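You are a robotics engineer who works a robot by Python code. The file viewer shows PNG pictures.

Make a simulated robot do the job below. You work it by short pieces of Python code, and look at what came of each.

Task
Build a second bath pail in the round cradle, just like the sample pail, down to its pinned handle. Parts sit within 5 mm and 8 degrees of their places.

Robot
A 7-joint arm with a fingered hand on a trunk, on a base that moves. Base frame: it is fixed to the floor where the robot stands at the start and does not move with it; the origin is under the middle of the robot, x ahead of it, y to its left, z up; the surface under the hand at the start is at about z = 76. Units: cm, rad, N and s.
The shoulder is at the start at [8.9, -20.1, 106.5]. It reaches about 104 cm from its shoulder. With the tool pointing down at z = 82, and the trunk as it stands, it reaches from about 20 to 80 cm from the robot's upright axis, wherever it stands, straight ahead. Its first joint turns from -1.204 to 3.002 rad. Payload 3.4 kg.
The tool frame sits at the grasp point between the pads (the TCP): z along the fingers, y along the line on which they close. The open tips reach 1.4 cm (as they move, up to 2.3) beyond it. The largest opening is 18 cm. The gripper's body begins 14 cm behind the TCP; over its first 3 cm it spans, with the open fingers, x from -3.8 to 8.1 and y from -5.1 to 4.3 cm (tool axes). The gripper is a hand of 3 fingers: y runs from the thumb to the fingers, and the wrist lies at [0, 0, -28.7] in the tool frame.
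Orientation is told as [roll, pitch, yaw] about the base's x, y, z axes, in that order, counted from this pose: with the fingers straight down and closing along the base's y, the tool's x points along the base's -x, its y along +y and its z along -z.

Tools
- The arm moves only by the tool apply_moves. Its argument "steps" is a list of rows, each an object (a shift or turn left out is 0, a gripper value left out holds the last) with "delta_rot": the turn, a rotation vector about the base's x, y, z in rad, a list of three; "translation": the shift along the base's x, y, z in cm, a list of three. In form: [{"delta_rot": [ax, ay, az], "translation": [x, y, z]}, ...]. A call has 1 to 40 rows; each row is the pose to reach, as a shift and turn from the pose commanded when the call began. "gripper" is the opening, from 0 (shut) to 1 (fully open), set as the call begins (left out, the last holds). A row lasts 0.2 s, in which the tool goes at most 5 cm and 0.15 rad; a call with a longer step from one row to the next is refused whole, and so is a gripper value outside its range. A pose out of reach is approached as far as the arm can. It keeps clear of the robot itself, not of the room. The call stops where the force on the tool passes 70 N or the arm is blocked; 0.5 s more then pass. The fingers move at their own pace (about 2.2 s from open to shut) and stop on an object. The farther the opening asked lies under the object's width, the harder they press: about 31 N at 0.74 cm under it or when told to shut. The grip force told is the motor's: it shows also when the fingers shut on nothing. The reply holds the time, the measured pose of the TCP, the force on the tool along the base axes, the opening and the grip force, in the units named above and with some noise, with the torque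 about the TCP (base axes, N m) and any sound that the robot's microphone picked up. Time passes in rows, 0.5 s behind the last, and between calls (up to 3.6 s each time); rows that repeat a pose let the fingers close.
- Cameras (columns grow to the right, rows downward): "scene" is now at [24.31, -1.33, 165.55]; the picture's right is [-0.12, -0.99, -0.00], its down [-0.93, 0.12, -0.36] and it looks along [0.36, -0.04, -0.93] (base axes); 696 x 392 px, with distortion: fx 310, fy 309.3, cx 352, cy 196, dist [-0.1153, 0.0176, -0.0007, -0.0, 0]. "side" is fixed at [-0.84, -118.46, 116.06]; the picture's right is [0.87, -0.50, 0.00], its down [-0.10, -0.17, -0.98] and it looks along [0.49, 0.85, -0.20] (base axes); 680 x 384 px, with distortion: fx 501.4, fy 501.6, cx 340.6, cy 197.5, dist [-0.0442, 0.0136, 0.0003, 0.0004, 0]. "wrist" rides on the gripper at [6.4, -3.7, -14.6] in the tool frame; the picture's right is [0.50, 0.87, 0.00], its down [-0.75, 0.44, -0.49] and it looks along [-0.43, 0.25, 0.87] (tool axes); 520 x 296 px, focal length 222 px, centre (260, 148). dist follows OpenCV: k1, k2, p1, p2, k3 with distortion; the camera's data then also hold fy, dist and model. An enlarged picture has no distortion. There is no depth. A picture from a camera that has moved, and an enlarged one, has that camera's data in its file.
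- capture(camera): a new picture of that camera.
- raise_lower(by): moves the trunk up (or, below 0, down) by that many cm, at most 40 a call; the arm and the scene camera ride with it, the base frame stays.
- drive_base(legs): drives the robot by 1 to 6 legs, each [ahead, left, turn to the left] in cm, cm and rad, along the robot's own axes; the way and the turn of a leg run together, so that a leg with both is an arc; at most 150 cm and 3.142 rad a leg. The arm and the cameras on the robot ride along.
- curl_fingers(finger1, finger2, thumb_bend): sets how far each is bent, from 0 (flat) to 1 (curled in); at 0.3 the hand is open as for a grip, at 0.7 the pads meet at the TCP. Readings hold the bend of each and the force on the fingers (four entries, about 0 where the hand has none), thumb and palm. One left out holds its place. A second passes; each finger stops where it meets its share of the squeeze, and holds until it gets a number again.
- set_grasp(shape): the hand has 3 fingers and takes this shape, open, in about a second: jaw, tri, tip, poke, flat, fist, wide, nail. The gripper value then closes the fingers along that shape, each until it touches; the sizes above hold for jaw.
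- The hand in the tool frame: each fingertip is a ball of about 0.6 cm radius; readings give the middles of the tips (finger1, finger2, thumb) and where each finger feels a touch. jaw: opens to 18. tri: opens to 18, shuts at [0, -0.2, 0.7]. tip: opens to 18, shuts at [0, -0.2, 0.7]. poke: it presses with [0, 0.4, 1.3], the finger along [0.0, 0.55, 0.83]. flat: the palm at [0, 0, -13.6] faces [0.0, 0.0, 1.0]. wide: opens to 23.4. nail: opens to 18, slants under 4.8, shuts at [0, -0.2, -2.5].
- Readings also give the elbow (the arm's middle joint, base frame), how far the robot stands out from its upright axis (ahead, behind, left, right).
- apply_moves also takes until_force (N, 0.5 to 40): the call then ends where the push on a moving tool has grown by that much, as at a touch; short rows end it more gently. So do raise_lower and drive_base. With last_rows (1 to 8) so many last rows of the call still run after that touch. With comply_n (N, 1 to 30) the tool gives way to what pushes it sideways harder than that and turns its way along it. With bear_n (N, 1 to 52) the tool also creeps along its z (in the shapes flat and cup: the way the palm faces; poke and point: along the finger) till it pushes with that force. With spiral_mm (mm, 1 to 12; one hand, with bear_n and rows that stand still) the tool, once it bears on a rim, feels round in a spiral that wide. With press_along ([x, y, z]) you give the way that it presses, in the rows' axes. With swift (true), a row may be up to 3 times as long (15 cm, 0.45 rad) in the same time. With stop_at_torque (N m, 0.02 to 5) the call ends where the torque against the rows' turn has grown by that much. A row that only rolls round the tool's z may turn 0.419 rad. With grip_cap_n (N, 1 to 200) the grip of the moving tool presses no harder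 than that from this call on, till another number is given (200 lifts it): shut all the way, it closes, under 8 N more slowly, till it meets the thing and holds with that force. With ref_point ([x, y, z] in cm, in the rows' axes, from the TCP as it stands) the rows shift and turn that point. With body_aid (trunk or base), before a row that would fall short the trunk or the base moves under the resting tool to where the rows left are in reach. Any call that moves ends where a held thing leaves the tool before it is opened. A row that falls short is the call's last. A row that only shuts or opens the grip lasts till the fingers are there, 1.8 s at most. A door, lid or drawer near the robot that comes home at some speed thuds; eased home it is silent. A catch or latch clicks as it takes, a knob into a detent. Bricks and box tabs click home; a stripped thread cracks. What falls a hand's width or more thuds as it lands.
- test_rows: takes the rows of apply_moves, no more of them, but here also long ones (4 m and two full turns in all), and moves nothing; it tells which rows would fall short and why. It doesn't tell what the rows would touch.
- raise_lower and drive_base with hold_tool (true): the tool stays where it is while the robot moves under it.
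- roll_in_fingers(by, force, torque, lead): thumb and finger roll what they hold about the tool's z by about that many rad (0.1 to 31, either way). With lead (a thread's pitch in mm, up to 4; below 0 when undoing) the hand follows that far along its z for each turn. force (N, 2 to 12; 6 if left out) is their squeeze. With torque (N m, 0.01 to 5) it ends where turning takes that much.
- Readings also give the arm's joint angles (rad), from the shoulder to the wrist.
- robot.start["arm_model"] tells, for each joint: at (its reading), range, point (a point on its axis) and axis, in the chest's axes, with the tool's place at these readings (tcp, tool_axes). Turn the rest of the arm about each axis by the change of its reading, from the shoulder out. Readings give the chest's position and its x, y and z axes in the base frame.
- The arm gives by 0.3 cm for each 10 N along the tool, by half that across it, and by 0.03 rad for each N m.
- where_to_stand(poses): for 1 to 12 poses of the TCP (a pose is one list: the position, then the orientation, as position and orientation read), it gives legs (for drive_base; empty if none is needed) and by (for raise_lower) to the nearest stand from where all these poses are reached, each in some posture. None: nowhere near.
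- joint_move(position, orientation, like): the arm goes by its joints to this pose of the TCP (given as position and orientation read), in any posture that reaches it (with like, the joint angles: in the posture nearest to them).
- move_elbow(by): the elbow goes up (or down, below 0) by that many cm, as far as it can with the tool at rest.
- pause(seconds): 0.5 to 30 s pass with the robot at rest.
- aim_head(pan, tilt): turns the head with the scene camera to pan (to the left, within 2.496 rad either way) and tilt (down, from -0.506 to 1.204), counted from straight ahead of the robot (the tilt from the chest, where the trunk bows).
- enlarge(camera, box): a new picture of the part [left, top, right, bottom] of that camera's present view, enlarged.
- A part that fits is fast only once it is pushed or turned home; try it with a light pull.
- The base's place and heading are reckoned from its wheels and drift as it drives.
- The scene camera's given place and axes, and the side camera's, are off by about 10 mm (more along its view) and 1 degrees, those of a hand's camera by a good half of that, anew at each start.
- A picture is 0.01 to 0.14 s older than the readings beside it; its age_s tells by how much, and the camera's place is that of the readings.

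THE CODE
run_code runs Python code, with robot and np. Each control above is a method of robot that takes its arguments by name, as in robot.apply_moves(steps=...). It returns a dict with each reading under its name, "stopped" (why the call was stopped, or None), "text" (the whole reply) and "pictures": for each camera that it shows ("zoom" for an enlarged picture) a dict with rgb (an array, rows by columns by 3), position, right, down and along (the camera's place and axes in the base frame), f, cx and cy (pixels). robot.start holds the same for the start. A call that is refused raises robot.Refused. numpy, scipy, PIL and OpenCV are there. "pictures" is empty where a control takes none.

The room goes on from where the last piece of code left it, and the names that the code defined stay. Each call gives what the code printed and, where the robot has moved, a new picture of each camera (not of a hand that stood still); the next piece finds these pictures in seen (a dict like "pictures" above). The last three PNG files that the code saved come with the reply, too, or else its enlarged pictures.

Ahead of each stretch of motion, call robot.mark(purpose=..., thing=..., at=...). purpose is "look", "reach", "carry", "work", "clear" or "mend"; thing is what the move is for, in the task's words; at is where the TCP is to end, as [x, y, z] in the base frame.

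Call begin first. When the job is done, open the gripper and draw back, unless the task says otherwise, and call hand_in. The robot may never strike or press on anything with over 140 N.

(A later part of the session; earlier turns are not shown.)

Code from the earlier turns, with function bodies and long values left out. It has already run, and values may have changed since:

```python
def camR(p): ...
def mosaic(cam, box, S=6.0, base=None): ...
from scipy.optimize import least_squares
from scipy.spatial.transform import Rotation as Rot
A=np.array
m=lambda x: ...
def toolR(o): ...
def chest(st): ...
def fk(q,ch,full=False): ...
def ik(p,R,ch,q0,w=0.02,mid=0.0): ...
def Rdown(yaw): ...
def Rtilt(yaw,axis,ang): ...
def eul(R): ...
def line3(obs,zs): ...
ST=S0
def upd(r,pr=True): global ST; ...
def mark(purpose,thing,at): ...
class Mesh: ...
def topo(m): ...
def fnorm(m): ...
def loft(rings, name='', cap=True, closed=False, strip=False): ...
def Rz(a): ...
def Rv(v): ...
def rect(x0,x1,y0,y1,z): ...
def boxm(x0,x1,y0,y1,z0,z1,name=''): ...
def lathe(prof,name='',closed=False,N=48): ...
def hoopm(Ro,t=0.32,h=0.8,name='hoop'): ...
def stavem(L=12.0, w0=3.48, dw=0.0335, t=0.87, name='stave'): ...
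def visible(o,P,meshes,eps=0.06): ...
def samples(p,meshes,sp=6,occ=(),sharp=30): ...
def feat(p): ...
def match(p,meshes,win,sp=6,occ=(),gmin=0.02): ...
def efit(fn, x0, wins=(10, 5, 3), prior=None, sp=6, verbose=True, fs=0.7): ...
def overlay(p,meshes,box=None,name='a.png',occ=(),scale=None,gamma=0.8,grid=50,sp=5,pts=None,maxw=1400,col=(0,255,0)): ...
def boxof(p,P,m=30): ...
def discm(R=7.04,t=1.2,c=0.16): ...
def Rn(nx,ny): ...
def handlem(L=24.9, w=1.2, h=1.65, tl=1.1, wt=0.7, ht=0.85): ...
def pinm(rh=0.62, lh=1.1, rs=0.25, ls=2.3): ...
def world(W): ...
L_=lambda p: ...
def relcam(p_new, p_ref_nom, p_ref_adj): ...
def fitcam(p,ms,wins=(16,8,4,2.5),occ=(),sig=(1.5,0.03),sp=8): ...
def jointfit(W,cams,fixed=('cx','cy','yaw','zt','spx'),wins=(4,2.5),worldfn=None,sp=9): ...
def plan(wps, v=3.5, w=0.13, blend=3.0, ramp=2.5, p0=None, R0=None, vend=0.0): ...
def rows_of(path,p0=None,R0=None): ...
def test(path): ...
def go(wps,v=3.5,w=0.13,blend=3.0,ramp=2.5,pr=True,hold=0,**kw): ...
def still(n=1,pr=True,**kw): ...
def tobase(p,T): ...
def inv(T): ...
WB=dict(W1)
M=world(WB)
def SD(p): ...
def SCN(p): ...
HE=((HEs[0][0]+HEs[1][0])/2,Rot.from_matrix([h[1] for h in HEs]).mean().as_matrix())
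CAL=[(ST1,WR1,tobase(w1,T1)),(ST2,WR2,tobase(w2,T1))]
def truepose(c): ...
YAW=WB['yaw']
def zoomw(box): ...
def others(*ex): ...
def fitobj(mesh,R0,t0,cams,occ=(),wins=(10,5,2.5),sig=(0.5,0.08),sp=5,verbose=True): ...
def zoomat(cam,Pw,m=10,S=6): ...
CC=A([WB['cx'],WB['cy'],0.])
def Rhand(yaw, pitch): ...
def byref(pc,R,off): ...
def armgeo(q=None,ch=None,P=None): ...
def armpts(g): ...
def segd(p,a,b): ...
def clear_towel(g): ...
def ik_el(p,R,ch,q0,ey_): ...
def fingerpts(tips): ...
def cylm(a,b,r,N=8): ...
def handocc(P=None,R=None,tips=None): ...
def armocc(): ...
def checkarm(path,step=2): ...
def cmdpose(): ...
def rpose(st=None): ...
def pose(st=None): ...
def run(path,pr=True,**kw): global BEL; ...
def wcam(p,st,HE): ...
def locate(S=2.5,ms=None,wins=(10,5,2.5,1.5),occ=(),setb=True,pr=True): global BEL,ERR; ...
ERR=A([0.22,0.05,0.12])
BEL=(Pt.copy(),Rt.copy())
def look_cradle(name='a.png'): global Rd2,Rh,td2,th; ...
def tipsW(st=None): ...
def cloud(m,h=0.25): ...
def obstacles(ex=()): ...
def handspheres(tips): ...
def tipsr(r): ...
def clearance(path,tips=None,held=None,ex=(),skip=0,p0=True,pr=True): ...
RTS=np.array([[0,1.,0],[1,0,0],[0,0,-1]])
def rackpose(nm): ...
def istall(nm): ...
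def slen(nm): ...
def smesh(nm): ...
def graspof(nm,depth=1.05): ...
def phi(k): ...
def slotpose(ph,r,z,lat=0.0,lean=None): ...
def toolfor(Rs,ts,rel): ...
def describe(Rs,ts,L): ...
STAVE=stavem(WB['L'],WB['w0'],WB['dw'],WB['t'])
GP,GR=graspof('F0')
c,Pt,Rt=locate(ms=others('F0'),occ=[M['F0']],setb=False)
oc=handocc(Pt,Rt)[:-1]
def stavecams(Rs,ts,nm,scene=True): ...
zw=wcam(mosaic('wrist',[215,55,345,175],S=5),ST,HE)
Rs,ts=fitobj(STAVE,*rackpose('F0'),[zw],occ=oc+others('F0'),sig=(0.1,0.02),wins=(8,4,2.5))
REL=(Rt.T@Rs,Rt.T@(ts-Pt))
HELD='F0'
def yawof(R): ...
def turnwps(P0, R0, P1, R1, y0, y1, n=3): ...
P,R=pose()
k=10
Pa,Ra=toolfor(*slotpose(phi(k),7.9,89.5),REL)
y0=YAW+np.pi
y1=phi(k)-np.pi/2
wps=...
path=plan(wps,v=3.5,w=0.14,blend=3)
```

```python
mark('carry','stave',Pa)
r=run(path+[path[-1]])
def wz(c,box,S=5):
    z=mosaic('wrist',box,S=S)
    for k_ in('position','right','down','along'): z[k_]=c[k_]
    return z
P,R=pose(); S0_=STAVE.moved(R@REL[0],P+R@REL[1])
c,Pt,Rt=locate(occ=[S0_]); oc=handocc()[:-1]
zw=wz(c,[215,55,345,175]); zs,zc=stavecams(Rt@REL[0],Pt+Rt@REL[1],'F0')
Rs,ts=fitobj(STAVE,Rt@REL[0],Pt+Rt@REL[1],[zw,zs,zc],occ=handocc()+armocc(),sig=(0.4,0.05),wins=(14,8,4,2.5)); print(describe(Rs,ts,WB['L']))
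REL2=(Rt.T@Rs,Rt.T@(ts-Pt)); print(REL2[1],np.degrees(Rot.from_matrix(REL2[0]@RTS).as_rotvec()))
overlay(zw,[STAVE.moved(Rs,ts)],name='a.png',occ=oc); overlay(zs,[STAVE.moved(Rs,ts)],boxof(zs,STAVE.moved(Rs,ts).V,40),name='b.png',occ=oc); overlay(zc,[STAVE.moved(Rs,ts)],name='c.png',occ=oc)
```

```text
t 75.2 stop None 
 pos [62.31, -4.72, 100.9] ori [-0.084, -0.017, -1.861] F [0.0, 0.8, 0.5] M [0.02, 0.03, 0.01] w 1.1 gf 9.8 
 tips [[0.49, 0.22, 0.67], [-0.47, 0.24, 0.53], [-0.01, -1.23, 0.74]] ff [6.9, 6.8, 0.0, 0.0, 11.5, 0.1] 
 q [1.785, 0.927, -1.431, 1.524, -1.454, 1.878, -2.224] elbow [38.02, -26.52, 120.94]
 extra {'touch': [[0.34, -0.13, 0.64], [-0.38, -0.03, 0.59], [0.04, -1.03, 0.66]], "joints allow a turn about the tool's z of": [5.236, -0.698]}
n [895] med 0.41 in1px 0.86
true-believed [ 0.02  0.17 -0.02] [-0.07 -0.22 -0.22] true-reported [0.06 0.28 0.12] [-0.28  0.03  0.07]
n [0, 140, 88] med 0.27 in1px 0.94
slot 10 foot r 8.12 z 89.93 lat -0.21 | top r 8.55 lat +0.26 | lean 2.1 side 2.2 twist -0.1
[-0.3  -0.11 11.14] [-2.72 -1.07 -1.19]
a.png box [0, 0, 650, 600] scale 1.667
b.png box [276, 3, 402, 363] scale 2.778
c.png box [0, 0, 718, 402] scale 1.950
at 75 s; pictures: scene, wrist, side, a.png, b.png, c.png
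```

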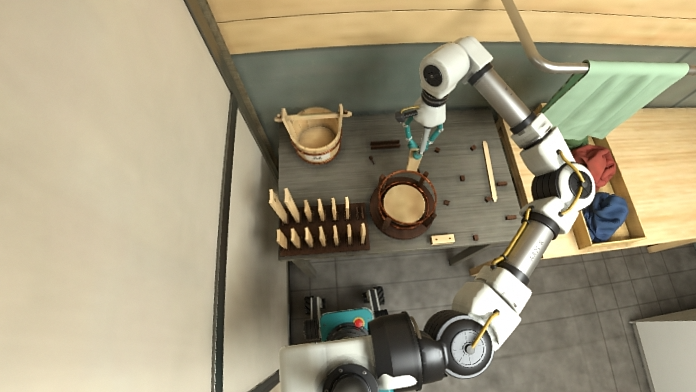

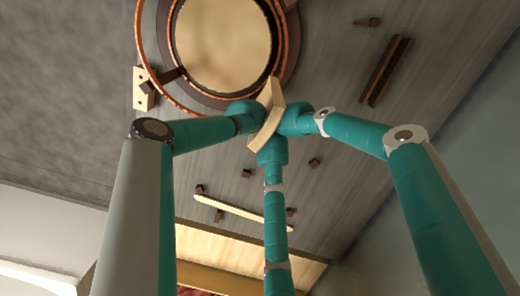

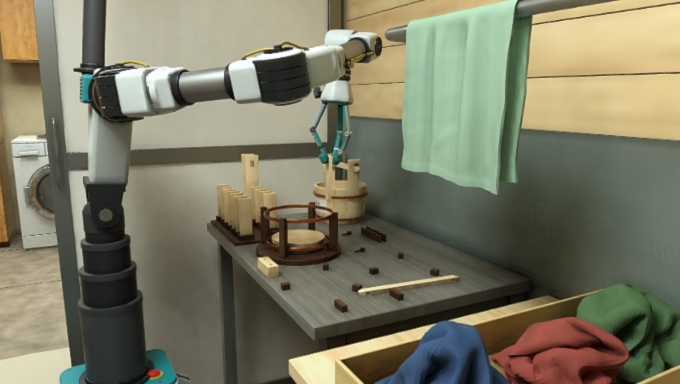

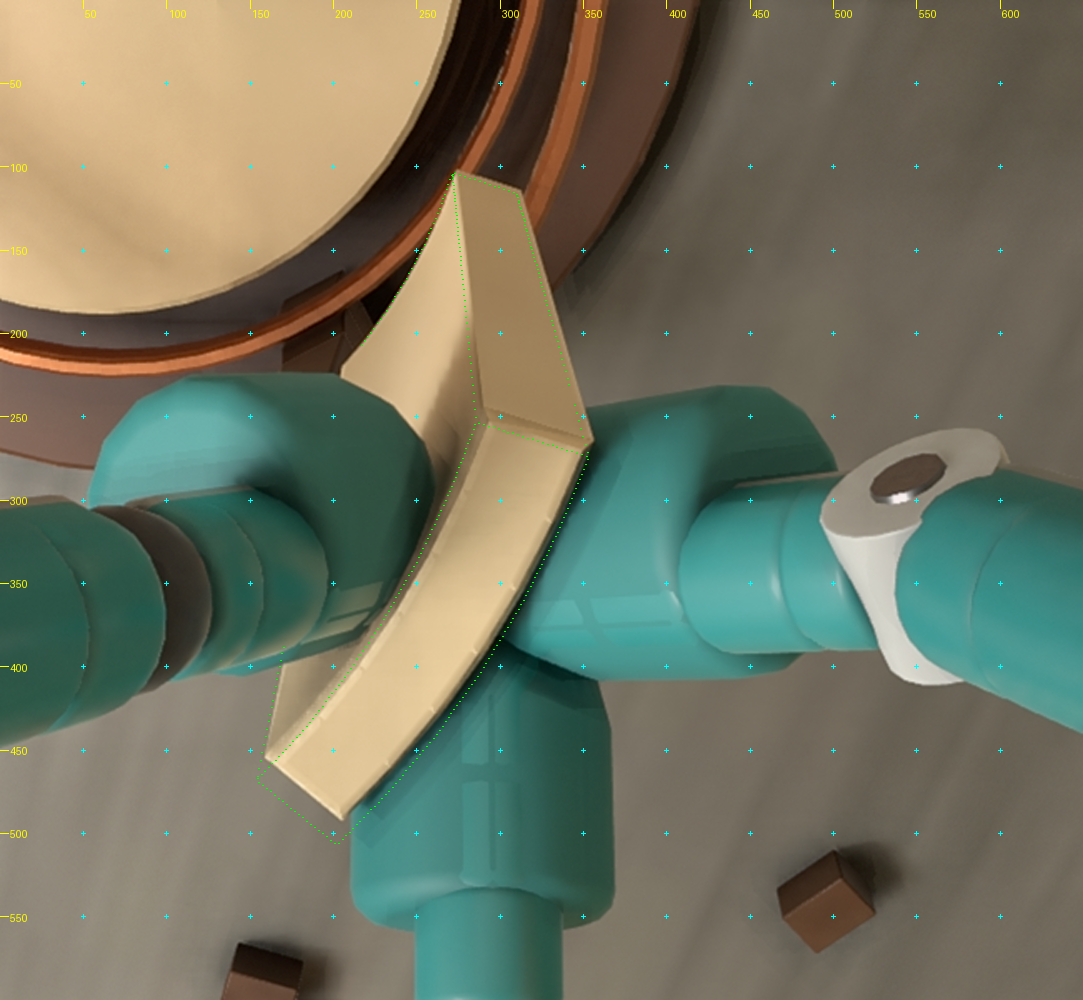

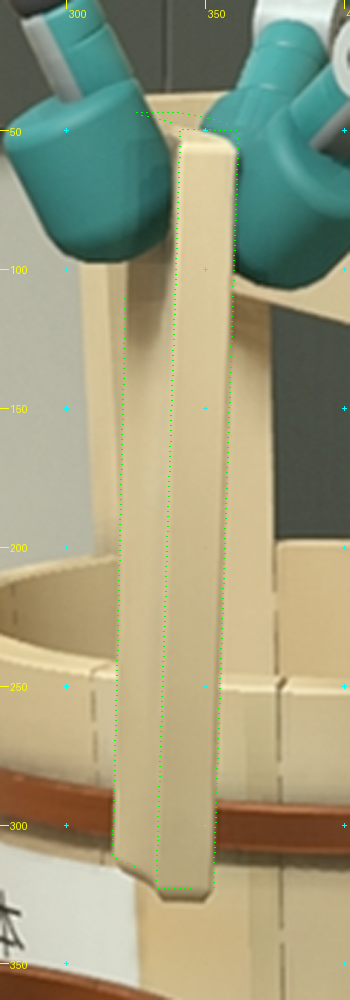

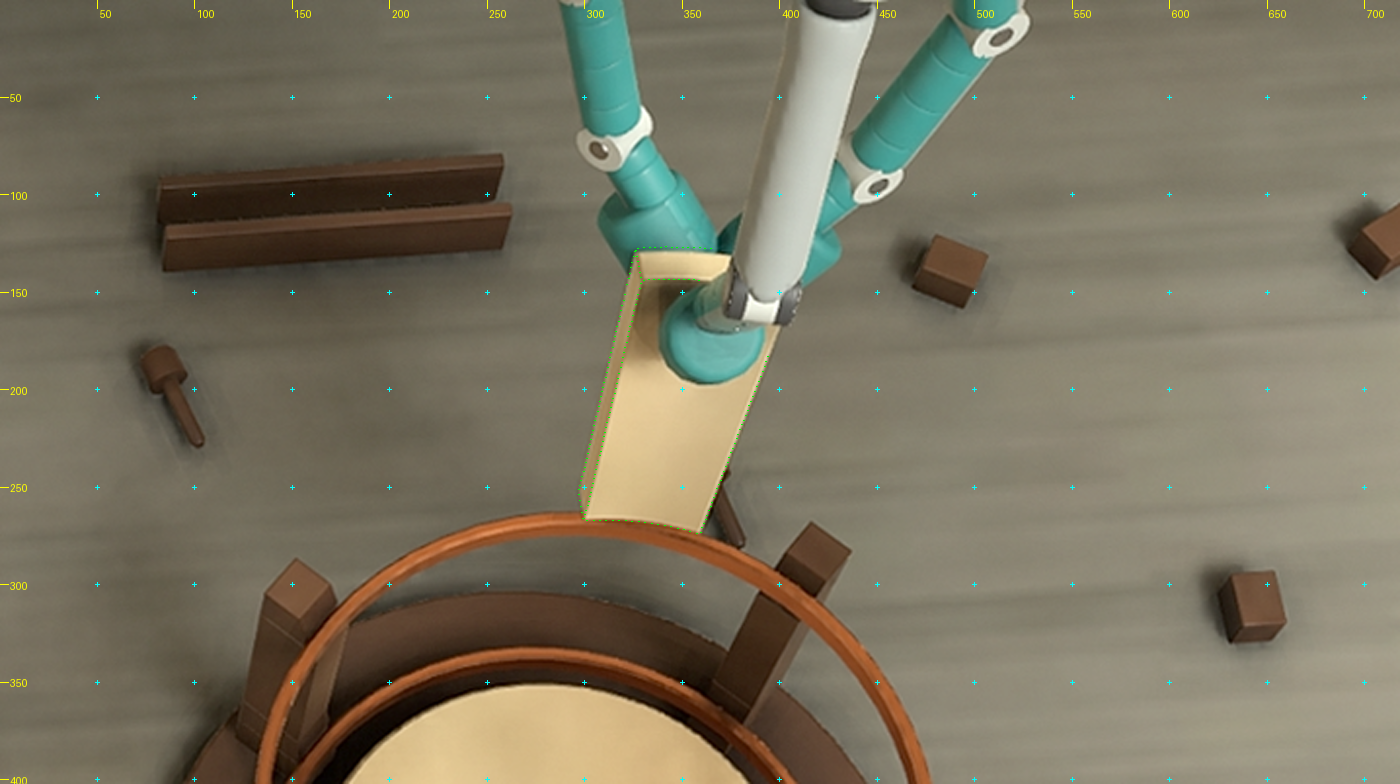

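```python
src7=r'''
def stavem(L=12.0,w0=3.48,dw=0.0335,t=0.87,name='stave',b=0.09):
    rs=[]
    for z,i in((0,b),(b,0),(L-b,0),(L,b)):
        w=w0+dw*z; a=np.radians(12.75); Ro=w/2/np.sin(a); th=np.linspace(-1,1,7)*(a-i/Ro); c=t/2-Ro
        rs.append(np.r_[np.c_[c+(Ro-i)*np.cos(th),(Ro-i)*np.sin(th),np.full(7,z)],np.c_[c+(Ro-t+i)*np.cos(th),(Ro-t+i)*np.sin(th),np.full(7,z)][::-1]])
    return loft(rs,name,strip=True)
def occfor(p,occ,P=None,R=None):
    return list(occ)+(handocc(P,R)[:-1] if p.get('cam')=='wrist' else handocc(P,R)+armocc())
def fitheld(mesh,R0,t0,cams,occ=(),wins=(14,8,4,2.5),sig=(0.4,0.05),sp=5,verbose=True,PR=(None,None),piv=None,sigz=None):
    for p in cams: feat(p)
    ocs=[occfor(p,occ,*PR) for p in cams]; pv=np.zeros(3) if piv is None else np.array(piv,float); c0=t0+R0@pv
    sg=np.array([sig[0],sig[0],sigz or sig[0]])
    def fn(x):
        R=Rv(x[3:])@R0; ms=[mesh.moved(R,c0+x[:3]-R@pv)]; return [(p,ms,o) for p,o in zip(cams,ocs)]
    x=efit(fn,np.zeros(6),wins,prior=lambda x:np.r_[x[:3]/sg,x[3:]/sig[1]],sp=sp,verbose=verbose); R=Rv(x[3:])@R0
    return R,c0+x[:3]-R@pv
'''
open('tools7.py','w').write(src7); exec(src7)
cams=[zw,zs,zc]; ocs=[occfor(p,()) for p in cams]
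def fn(x):
    ms=[stavem(12+x[6],3.48+x[7],0.038+x[8]/12,0.9+x[9],b=0.09+x[10]).moved(Rv(x[3:6])@Rs,ts+x[:3]-[0,0,0.25])]; return [(p,ms,o) for p,o in zip(cams,ocs)]
x=efit(fn,np.zeros(11),(10,6,3,2),prior=lambda x:np.r_[x[:3]/0.3,x[3:6]/0.05,x[6:10]/0.1,x[10]/0.03],sp=4); print(x.round(3))
ms=fn(x)[0][1]; overlay(zw,ms,name='a.png',occ=ocs[0]); overlay(zs,ms,boxof(zs,ms[0].V,40),name='b.png',occ=ocs[1]); overlay(zc,ms,boxof(zc,ms[0].V,30),name='c.png',occ=ocs[2])
```

```text
n [310, 184, 115] med 0.30 in1px 0.85
[ 0.01 -0.01  0.   -0.01  0.   -0.01 -0.07  0.05 -0.07  0.01 -0.01]
a.png box [0, 0, 650, 600] scale 1.667
b.png box [277, 8, 401, 368] scale 2.778
c.png box [266, 99, 438, 305] scale 4.854
at 75 s; pictures: a.png, b.png, c.png
```

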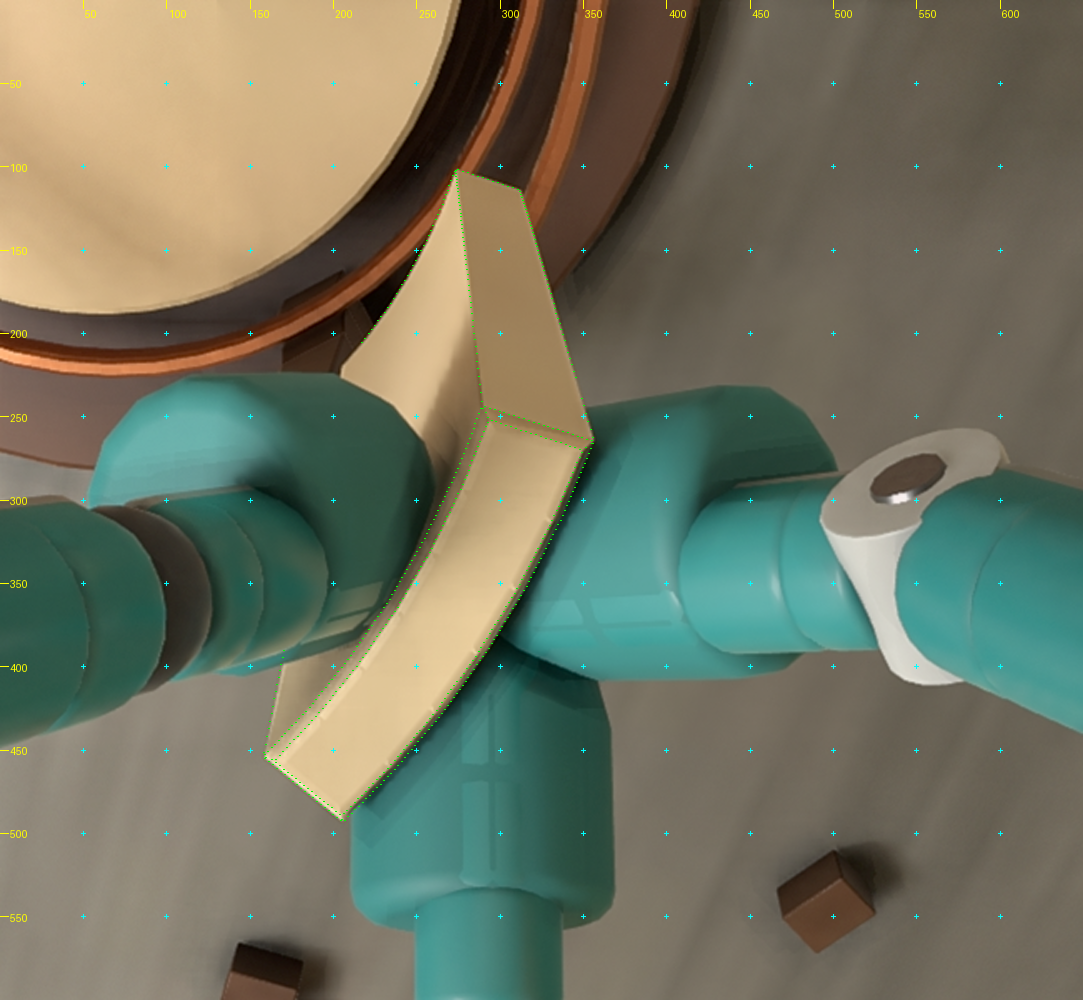

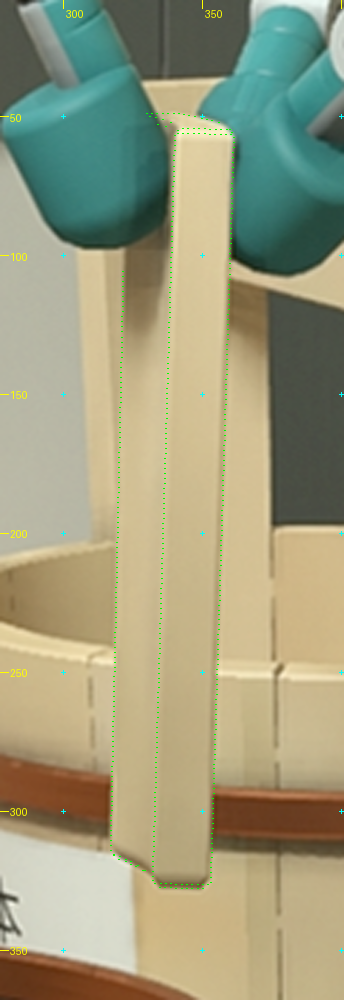

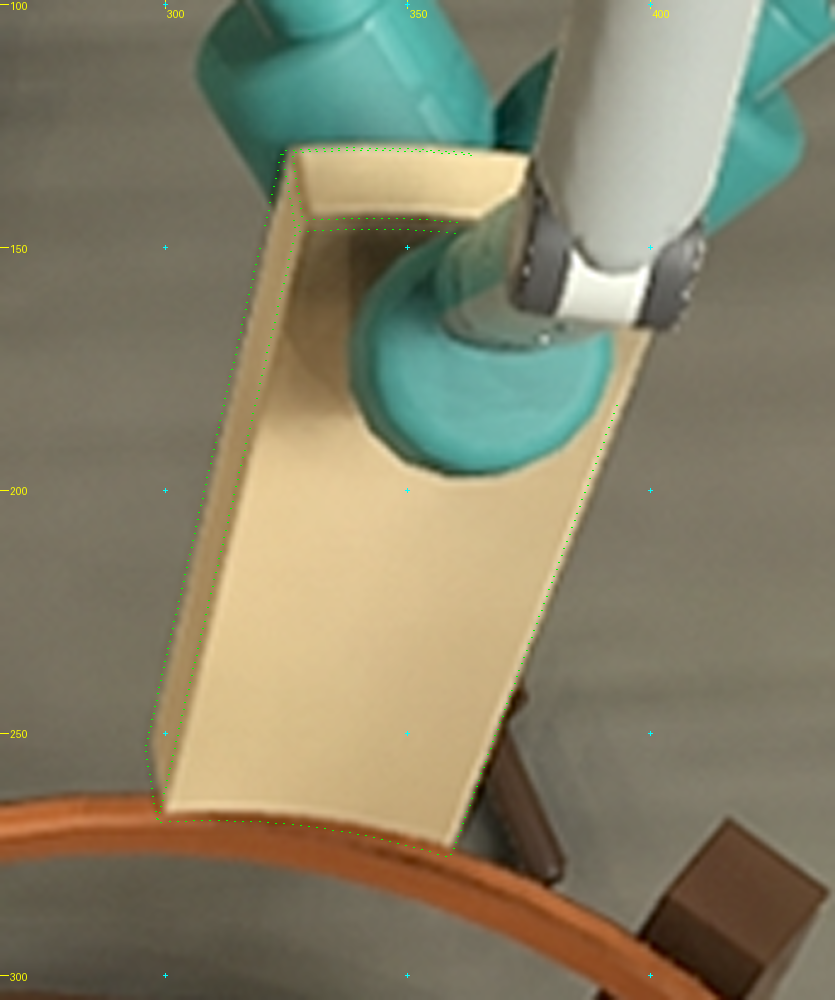

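```python
WB.update(L=11.93,w0=3.51,dw=0.034,t=0.90,LT=21.38)
STAVE=stavem(WB['L'],WB['w0'],WB['dw'],WB['t'],b=0.08); STAVET=stavem(WB['LT'],WB['w0'],WB['dw'],WB['t'],b=0.08)
for nm in list(M):
    if nm[0] in 'NF' and len(nm)==2: M[nm]=smesh(nm).moved(*rackpose(nm))
Rs,ts=fitheld(STAVE,Rv(x[3:6])@Rs,ts+x[:3]-[0,0,0.25],[zw,zs],wins=(4,2.5),sig=(0.2,0.03)); print(describe(Rs,ts,WB['L']))
REL=(Rt.T@Rs,Rt.T@(ts-Pt)); print(REL[1],np.degrees(Rot.from_matrix(REL[0]@RTS).as_rotvec()))
ph=phi(10)
wps=[toolfor(*slotpose(ph,7.8,88.5),REL),toolfor(*slotpose(ph,7.8,86),REL),toolfor(*slotpose(ph,7.68,81.2),REL)]
path=plan(wps,v=2.2,blend=1.5,ramp=2); clearance(path,held=STAVE.moved(*REL))
mark('carry','stave',wps[-1][0])
r=run(path+[path[-1]])
def measure_held(nm,useside=True,show_=True,setb=True):
    global REL,Rs,ts,c,Pt,Rt,zw,zs
    P,R=pose(); S0_=smesh(nm).moved(R@REL[0],P+R@REL[1])
    c,Pt,Rt=locate(occ=[S0_],setb=setb)
    zw=wz(c,[222,62,326,172],S=5); cams=[zw]
    if useside: zs=zoomat('side',S0_.V,5); cams.append(zs)
    Rs,ts=fitheld(smesh(nm),Rt@REL[0],Pt+Rt@REL[1],cams,occ=others(),wins=(12,6,3,2),sig=(0.1,0.04),sigz=0.05,PR=(Pt,Rt),piv=[0,0,slen(nm)-1])
    REL=(Rt.T@Rs,Rt.T@(ts-Pt)); print(describe(Rs,ts,slen(nm))); print('in hand',REL[1],np.degrees(Rot.from_matrix(REL[0]@RTS).as_rotvec()))
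    if show_:
        ms=[smesh(nm).moved(Rs,ts)]
        overlay(zw,ms+others(),name='a.png',occ=occfor(zw,(),Pt,Rt),maxw=800)
        if useside: overlay(zs,ms+others(),boxof(zs,ms[0].V,60),name='b.png',occ=occfor(zs,(),Pt,Rt),scale=1.8)
measure_held('F0')
```

```text
n [251, 153] med 0.32 in1px 0.85
slot 10 foot r 8.12 z 89.69 lat -0.19 | top r 8.55 lat +0.31 | lean 2.0 side 2.4 twist -0.6
[-0.28 -0.08 11.39] [-2.77 -1.23 -0.67]
clearance hand (np.float64(4.03), 'hoopL', 5) held (np.float64(0.17), 'hoopL', 5) of 6 rows
t 76.8 stop None 
 pos [62.21, -5.11, 92.6] ori [-0.138, 0.028, -1.85] F [-1.2, 0.6, -0.9] M [-0.01, 0.0, -0.04] w 1.1 gf 9.8 
 tips [[0.49, 0.22, 0.67], [-0.47, 0.24, 0.53], [-0.05, -1.15, 0.62]] ff [6.5, 6.7, 0.0, 0.0, 11.2, 0.0] 
 q [1.635, 0.96, -1.449, 1.517, -1.475, 1.744, -2.292] elbow [37.09, -27.8, 117.26]
 extra {'touch': [[0.44, -0.15, 0.59], [-0.33, -0.04, 0.63], [-0.03, -1.15, 0.59]], "joints allow a turn about the tool's z of": [5.236, -0.698]}
n [942] med 0.50 in1px 0.82
true-believed [0.01 0.06 0.06] [0.14 0.2  0.19] true-reported [ 0.23  0.42 -0.06] [-0.33  0.21  0.08]
n [246, 119] med 0.33 in1px 0.85
slot 10 foot r 7.61 z 81.27 lat +0.01 | top r 8.70 lat +0.05 | lean 5.3 side 0.2 twist 0.3
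in hand [-0.33 -0.1  11.39] [-2.73 -1.47 -0.78]
a.png box [0, 0, 520, 550] scale 1.538
b.png box [248, 0, 429, 385] scale 1.800
at 77 s; pictures: scene, wrist, side, a.png, b.png
```

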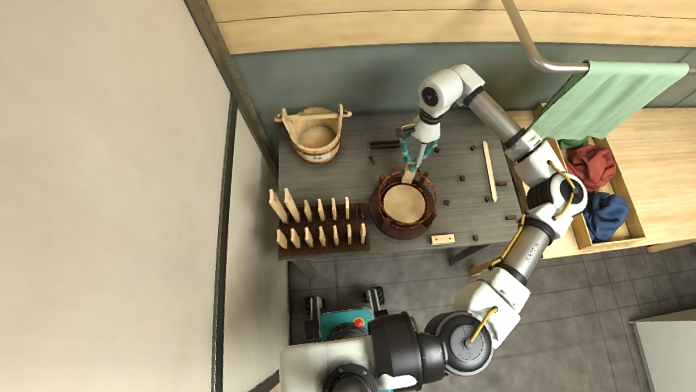

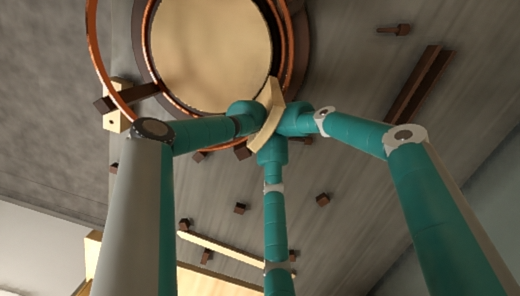

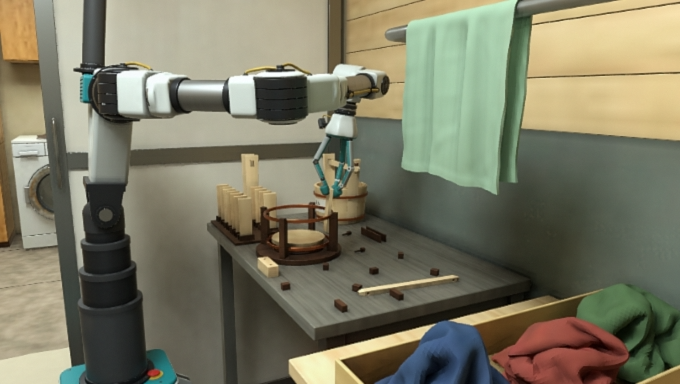

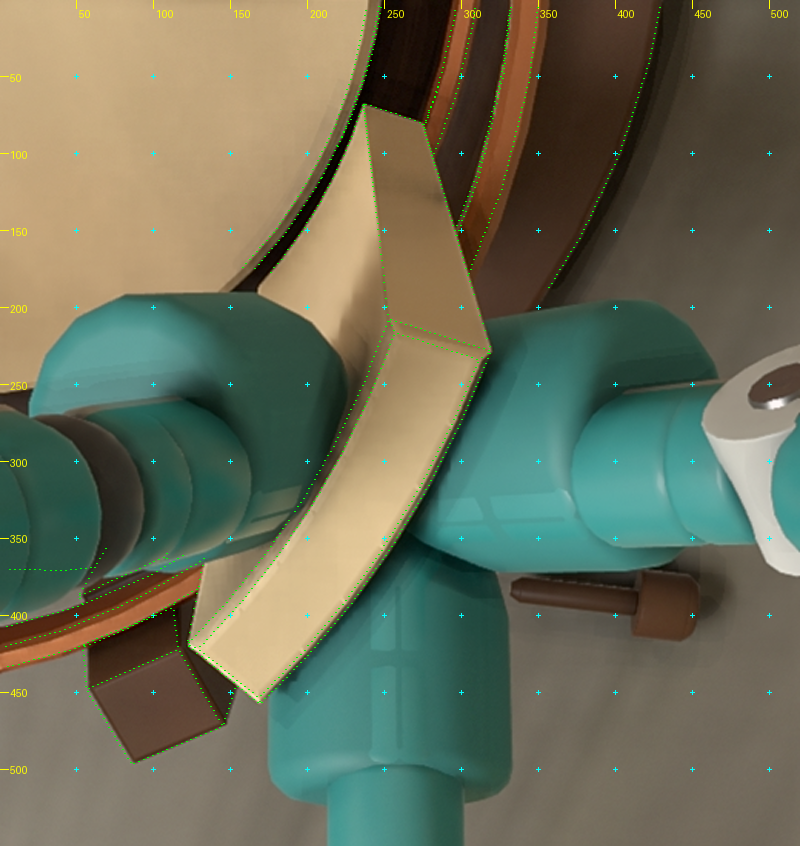

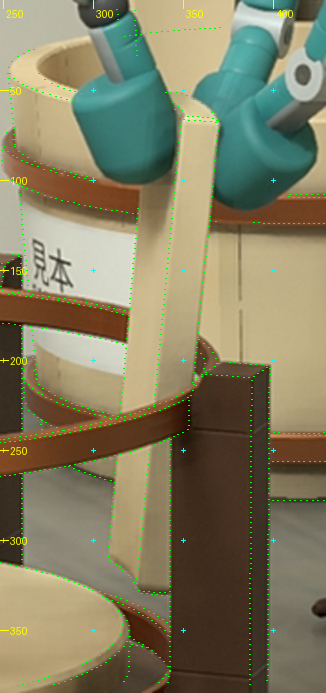

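```python
def insertpath(ph,zend=77.58,lat=0.0,dr=0.0):
    wps=[toolfor(*slotpose(ph,r_+dr,z_,lat),REL) for r_,z_ in((7.63,80.6),(7.55,79.85),(7.52,79.3),(7.41,zend))]
    return plan(wps,v=0.55,w=0.02,blend=0.2,ramp=1)
path=insertpath(ph); print(len(path))
mark('carry','stave',path[-1][0])
r=run(path+[path[-1]]*2)
measure_held('F0',setb=False)
```

```text
8
t 79.3 stop None 
 pos [62.14, -4.92, 88.87] ori [-0.135, 0.029, -1.857] F [1.0, 0.1, 0.6] M [0.01, 0.05, -0.01] w 1.1 gf 9.7 
 tips [[0.49, 0.22, 0.67], [-0.47, 0.24, 0.53], [-0.05, -1.15, 0.62]] ff [6.4, 6.8, 0.0, 0.1, 11.3, 0.0] 
 q [1.576, 0.97, -1.461, 1.534, -1.504, 1.677, -2.286] elbow [36.78, -27.79, 115.53]
 extra {'mean force': [0.18, 0.1, 0.37], 'touch': [[0.38, -0.12, 0.58], [-0.43, -0.14, 0.57], [-0.04, -1.12, 0.6]], "joints allow a turn about the tool's z of": [5.236, -0.698]}
n [1075] med 0.52 in1px 0.80
true-believed [0.05 0.07 0.01] [-0.    0.03 -0.04] true-reported [ 0.1   0.31 -0.  ] [-0.27  0.12  0.11]
n [218, 72] med 0.27 in1px 0.80
slot 10 foot r 7.42 z 77.61 lat +0.02 | top r 8.47 lat +0.08 | lean 5.1 side 0.3 twist 0.1
in hand [-0.39 -0.13 11.37] [-2.68 -1.77 -0.92]
a.png box [0, 0, 520, 550] scale 1.538
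b.png box [250, 0, 430, 385] scale 1.800
at 79 s; pictures: scene, wrist, side, a.png, b.png
```

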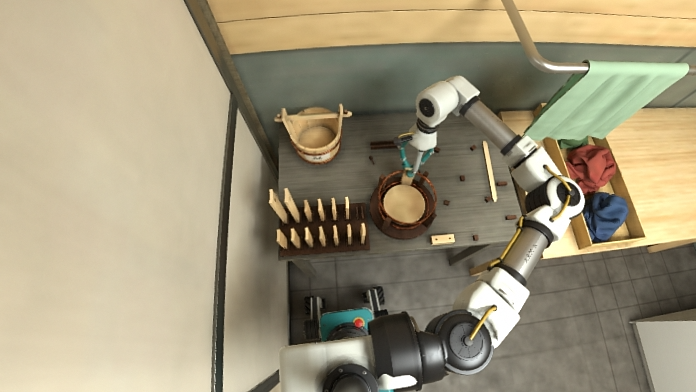

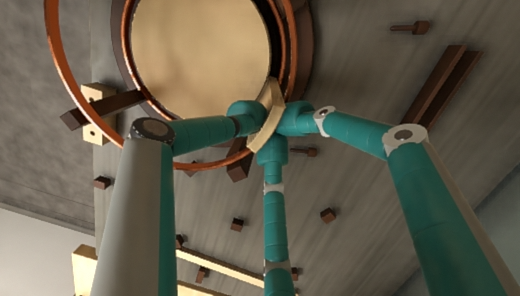

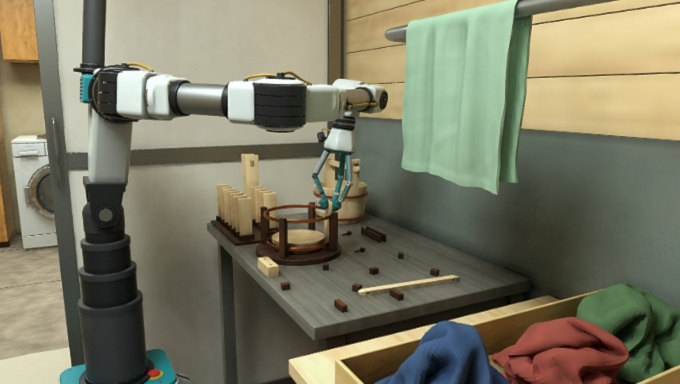

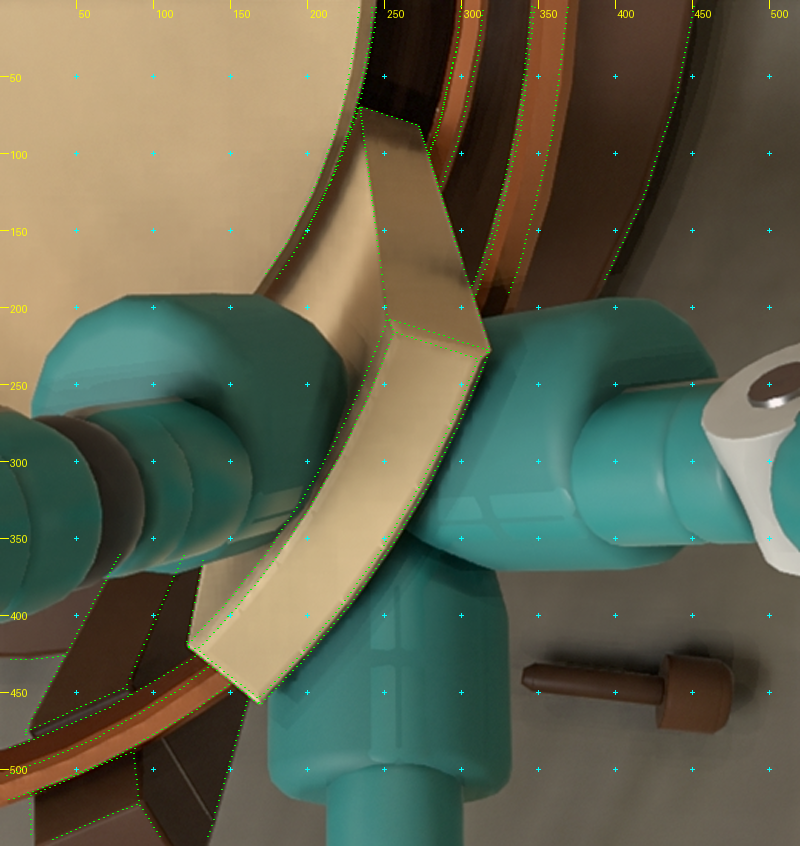

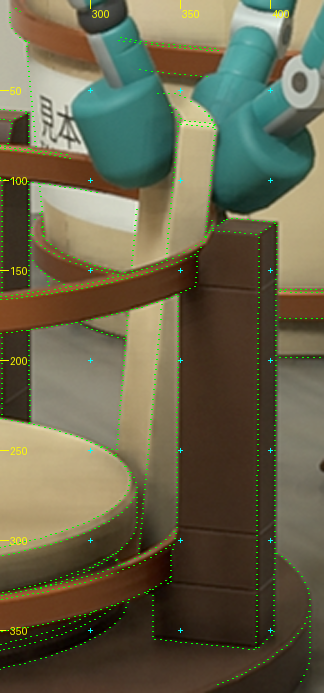

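```python
P,R=pose(); mark('clear','stave',P+[0,0,4])
r=run([(P,R)]*2+plan([(P-R[:,2]*4,R)],v=2.5,ramp=2),gripper=2.9/23.4)
PL={}; PL[10]=('F0',Rs,ts); M['S10']=STAVE.moved(Rs,ts)
c,Pt,Rt=locate(ms=others('S10'),occ=[M['S10']])
zw=wz(c,[200,30,340,172],S=4); zs=zoomat('side',M['S10'].V,8)
Rs,ts=fitheld(STAVE,Rs,ts,[zw,zs],occ=others('S10'),wins=(16,10,6,3,2),sig=(0.15,0.04),sigz=0.03); print(describe(Rs,ts,WB['L']))
PL[10]=('F0',Rs,ts); M['S10']=STAVE.moved(Rs,ts)
overlay(zw,others(),name='a.png',occ=occfor(zw,()),maxw=800); overlay(zs,others(),boxof(zs,M['S10'].V,80),name='b.png',occ=occfor(zs,()),scale=2)
```

```text
t 81.8 stop None 
 pos [62.57, -5.04, 92.59] ori [-0.137, 0.028, -1.856] F [0.0, 1.5, 0.3] M [-0.01, -0.04, -0.03] w 2.9 gf 0.0 
 tips [[1.7, 0.95, 0.69], [-1.79, 0.95, 0.72], [0.07, -2.12, 0.69]] ff [0.0, 0.0, 0.1, 0.2, 0.0, 0.0] 
 q [1.644, 0.962, -1.461, 1.51, -1.471, 1.737, -2.293] elbow [37.15, -27.65, 117.46]
 extra {"joints allow a turn about the tool's z of": [5.236, -0.698]}
n [997] med 0.50 in1px 0.80
true-believed [ 0.02  0.06 -0.13] [-0.02  0.05 -0.05] true-reported [0.13 0.18 0.1 ] [-0.27  0.01  0.04]
n [156, 122] med 0.35 in1px 0.87
slot 10 foot r 7.42 z 77.60 lat +0.02 | top r 8.51 lat +0.01 | lean 5.2 side -0.0 twist 0.3
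a.png box [0, 0, 560, 568] scale 1.429
b.png box [230, 0, 451, 385] scale 2.000
at 82 s; pictures: scene, wrist, side, a.png, b.png
```

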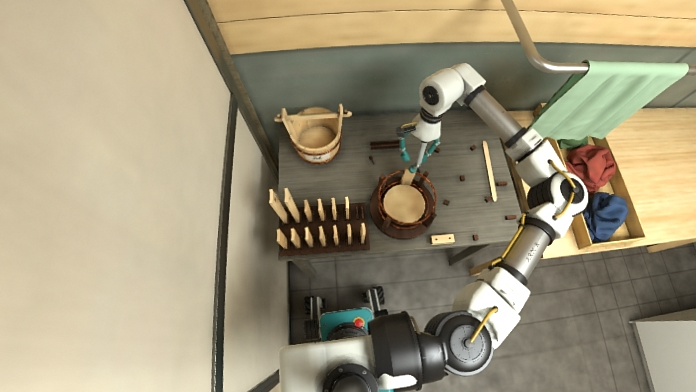

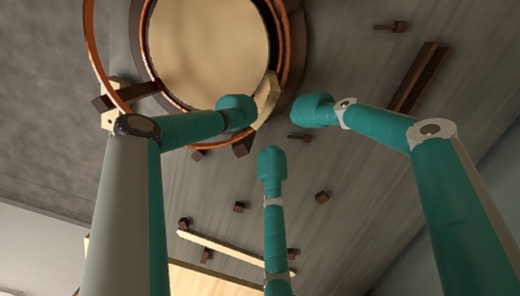

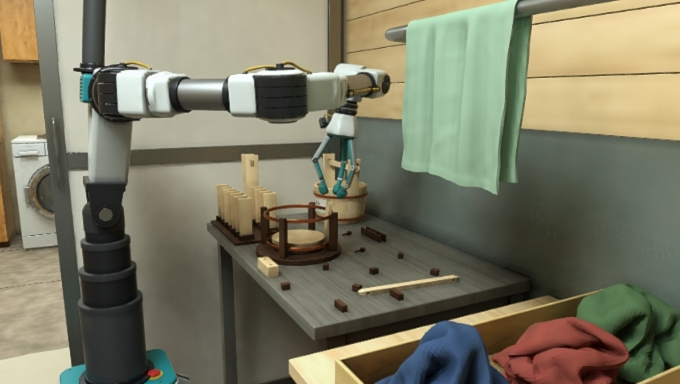

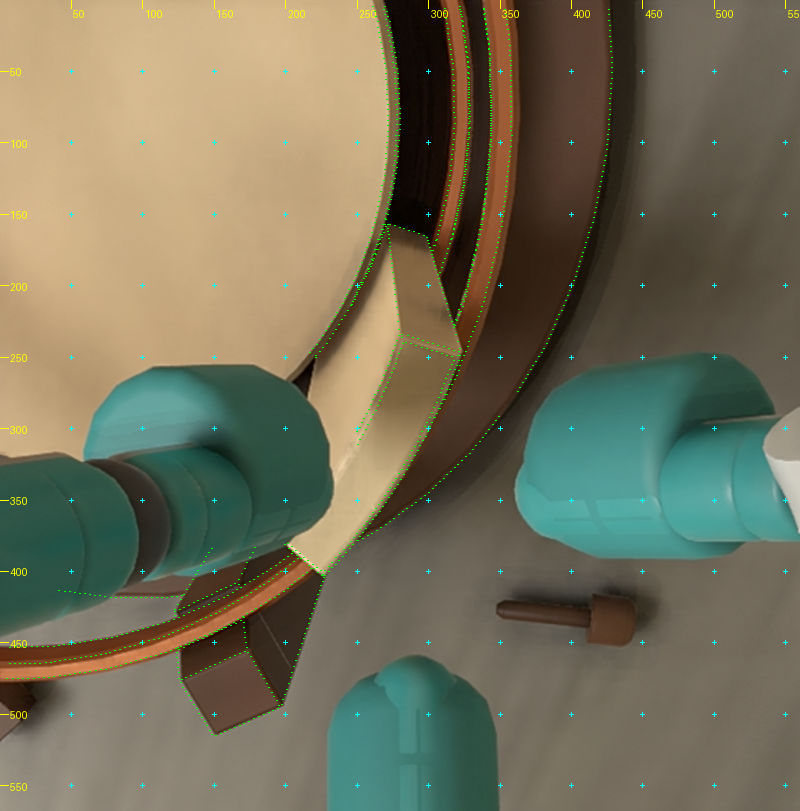

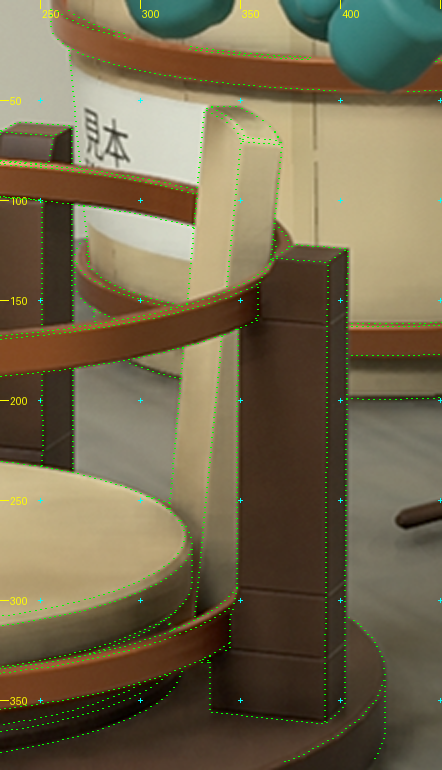

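```python
def refitHE(apply=True):
    global HE,BEL,ERR
    D=[]
    for e in CAL:
        st,nom,cc_=e[:3]
        if st['clock'] in(4.1,29.1): continue
        D.append((0 if st['clock']<28 else 1 if st['clock']<EPOCH2 else 2,*rpose(st),A(cc_['position']),camR(cc_).T))
    def res(x,parts=False):
        h0=HE[0]+x[:3]; h1=Rv(x[3:6])@HE[1]; r=[]
        for ep,P,R,pc,Rc in D:
            o=x[6+6*ep:12+6*ep]; Q=Rv(o[3:]); Pw=Q@(P-CC-[0,0,90])+CC+[0,0,90]+o[:3]; Rw=Q@R
            Rt_=Rc@h1.T; r.append(np.r_[(pc-Rt_@h0-Pw)/0.08,Rot.from_matrix(Rt_@Rw.T).as_rotvec()/0.002])
        if parts: return A(r)
        return np.r_[np.ravel(r),x[:3]/0.12,x[3:6]/0.01,x[6:]/0.5]
    s=least_squares(res,np.zeros(24),loss='soft_l1'); x=s.x
    print('dHE',x[:3],np.degrees(x[3:6]),'offsets',[(x[6+6*e:9+6*e].round(2).tolist(),np.degrees(x[9+6*e:12+6*e]).round(2).tolist()) for e in range(3)],'rms',res(x,True).std(0)*[.08,.08,.08,.115,.115,.115],len(D))
    if apply:
        P,R=BEL; cp=P+R@HE[0]; cR=R@HE[1]; HE=(HE[0]+x[:3],Rv(x[3:6])@HE[1]); R=cR@HE[1].T; BEL=(cp-R@HE[0],R); e=D[-1][0]; ERR=x[6+6*e:9+6*e].copy()
EPOCH2=1e9
refitHE()
def topick(nm,lift=3.5,ycur=None):
    GP,GR=graspof(nm); P,R=pose(); y0=(yawof(R)+0.7)%(2*np.pi)-0.7 if ycur is None else ycur; y1=YAW+np.pi
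    h=max(P[2],GP[2]+5.5)
    wps=turnwps(A([P[0],P[1],h]),R,A([GP[0],GP[1],max(h-1,GP[2]+5)]),GR,y0,y1,2)+[(GP+[0,0,2.0],GR,2.5),(GP,GR,1.2)]
    return wps,GP,GR
wps,GP,GR=topick('N0'); path=plan(wps,v=3.5,w=0.14,blend=2.5); test(path); clearance(path)
```

```text
dHE [ 0.18  0.02 -0.06] [ 0.03 -0.16  0.14] offsets [([0.02, 0.09, 0.11], [0.06, 0.18, 0.09]), ([0.11, 0.14, 0.03], [-0.08, 0.02, 0.19]), ([0.0, 0.0, 0.0], [0.0, 0.0, 0.0])] rms [0.06 0.08 0.07 0.08 0.08 0.08] 26
15 rows: every row is in reach
fingertips at the last pose, as now bent (base frame): [[45.6, 11.4, 87.9], [42.1, 11.6, 87.9], [44.1, 14.6, 87.9]]
clearance hand (np.float64(0.18), 'N1', 14) held (9, '', 0) of 15 rows
at 82 s; pictures: scene, wrist, side
```

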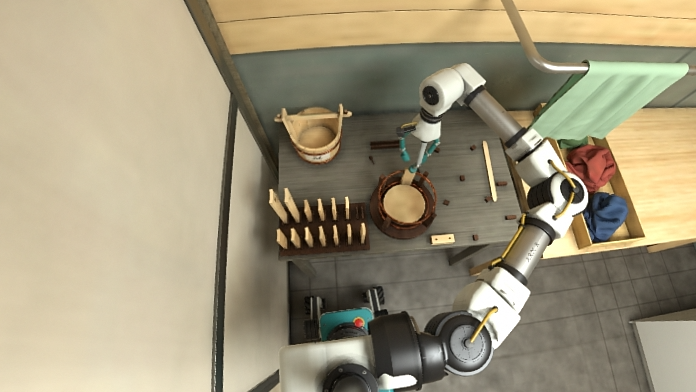

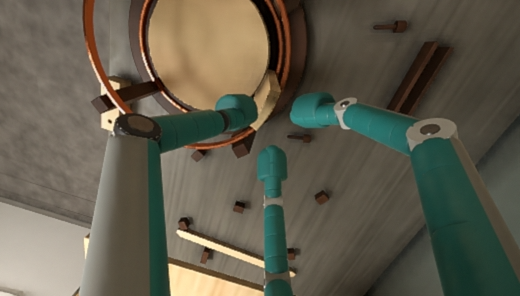

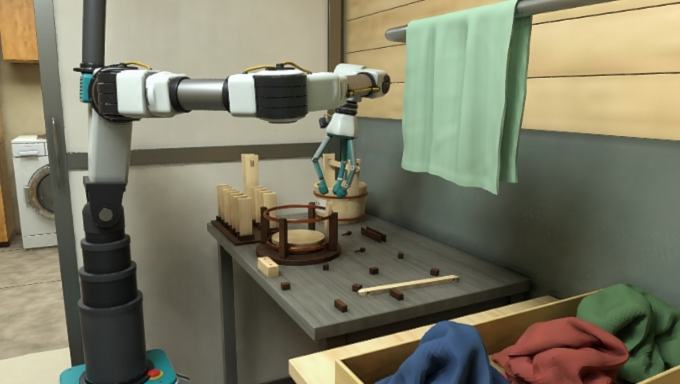

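```python
src8=r'''
GOPEN=2.7/23.4
def graspof(nm,depth=1.05):
    R,t=rackpose(nm); return t+R@np.array([0.42,0,slen(nm)-depth+0.62]),R@RTS
def pick(nm,release=False,ycur=None,dry=False,pre=None):
    global REL,HELD
    GP,GR=graspof(nm); P,R=pose(); y0=(yawof(R)+0.7)%(2*np.pi)-0.7 if ycur is None else ycur; y1=YAW+np.pi
    wps=[]; head=[]
    if release: wps=[(P-R[:,2]*2.5,R,2.0)]; head=[(P,R)]*2; P=P-R[:,2]*4.5
    if pre is not None: wps+=pre; P,R=pre[-1][:2]
    h=max(P[2],GP[2]+5.0)
    wps+=turnwps(np.array([P[0],P[1],h]),R,np.array([GP[0],GP[1],max(h-1,GP[2]+4.5)]),GR,y0,y1,3)+[(GP+[0,0,2.0],GR,2.5),(GP,GR,1.2)]
    path=head+plan(wps,v=3.5,w=0.14,blend=2.0)
    t=robot.test_rows(steps=rows_of(path)); ok='every row is in reach' in t['text']
    wh,_=clearance(path,tips=tipsr(1.95),skip=4 if release else 0); checkarm(path,4)
    if not ok: print(t['text'])
    if dry or not ok or wh[0]<0.1: return False
    if release:
        mark('clear','stave',wps[0][0])
    mark('reach','tall stave' if istall(nm) else 'stave',GP)
    r=run(path,pr=False,gripper=GOPEN); print('at grasp',r['stopped'],r['wrist_force'],r['finger forces'],rpose()[0]+ERR-GP,r['joint angles'])
    if r['stopped'] or max(r['finger forces'])>1: return False
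    r=still(1,pr=False,gripper=0.75/23.4,grip_cap_n=10); print('grip',r['grip_width'],r['finger forces'],r['fingertips'],r.get('mean force'))
    HELD=nm; return True
def checkgrip(nm):
    global REL,c,Pt,Rt,zw
    c,Pt,Rt=locate(S=2,ms=others(nm),occ=[M[nm]]); zw=wz(c,[222,62,326,172],S=4)
    Rs,ts=fitheld(smesh(nm),*rackpose(nm),[zw],occ=others(nm),wins=(8,4,2.5),sig=(0.1,0.02),sigz=0.02)
    REL=(Rt.T@Rs,Rt.T@(ts-Pt)); print('in hand',REL[1],np.degrees(Rot.from_matrix(REL[0]@RTS).as_rotvec()))
'''
open('tools8.py','w').write(src8); exec(src8)
if pick('N0'): checkgrip('N0')
```

```text
clearance hand (np.float64(0.34), 'N1', 14) held (9, '', 0) of 15 rows
towel/rail clearance [13.02 11.55] end q [ 1.62  0.78 -1.54  2.2  -1.59  1.6  -0.11] elbow [ 42.03 -23.15 116.36]
at grasp None [0.7, 0.1, 1.1] [0.0, 0.1, 0.0, 0.1, 0.0, 0.0] [-0.14 -0.09  0.06] [1.639, 0.785, -1.543, 2.217, -1.58, 1.595, -0.096]
grip 1.24 [7.6, 6.6, 0.0, 0.0, 10.7, 0.0] [[0.41, 0.53, 0.44], [-0.58, 0.52, 0.46], [-0.01, -1.08, 0.58]] [0.05, -0.05, -0.04]
n [908] med 0.37 in1px 0.85
true-believed [-0.1  -0.22  0.04] [-0.15  0.01  0.34] true-reported [ 0.13 -0.01  0.03] [0.02 0.01 0.21]
n [110] med 0.70 in1px 0.65
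in hand [ 0.02 -0.61 11.53] [ 0.36 -0.38  2.25]
at 87 s; pictures: scene, wrist, side, 576_zoom.png, 577_zoom.png, 578_zoom.png
```

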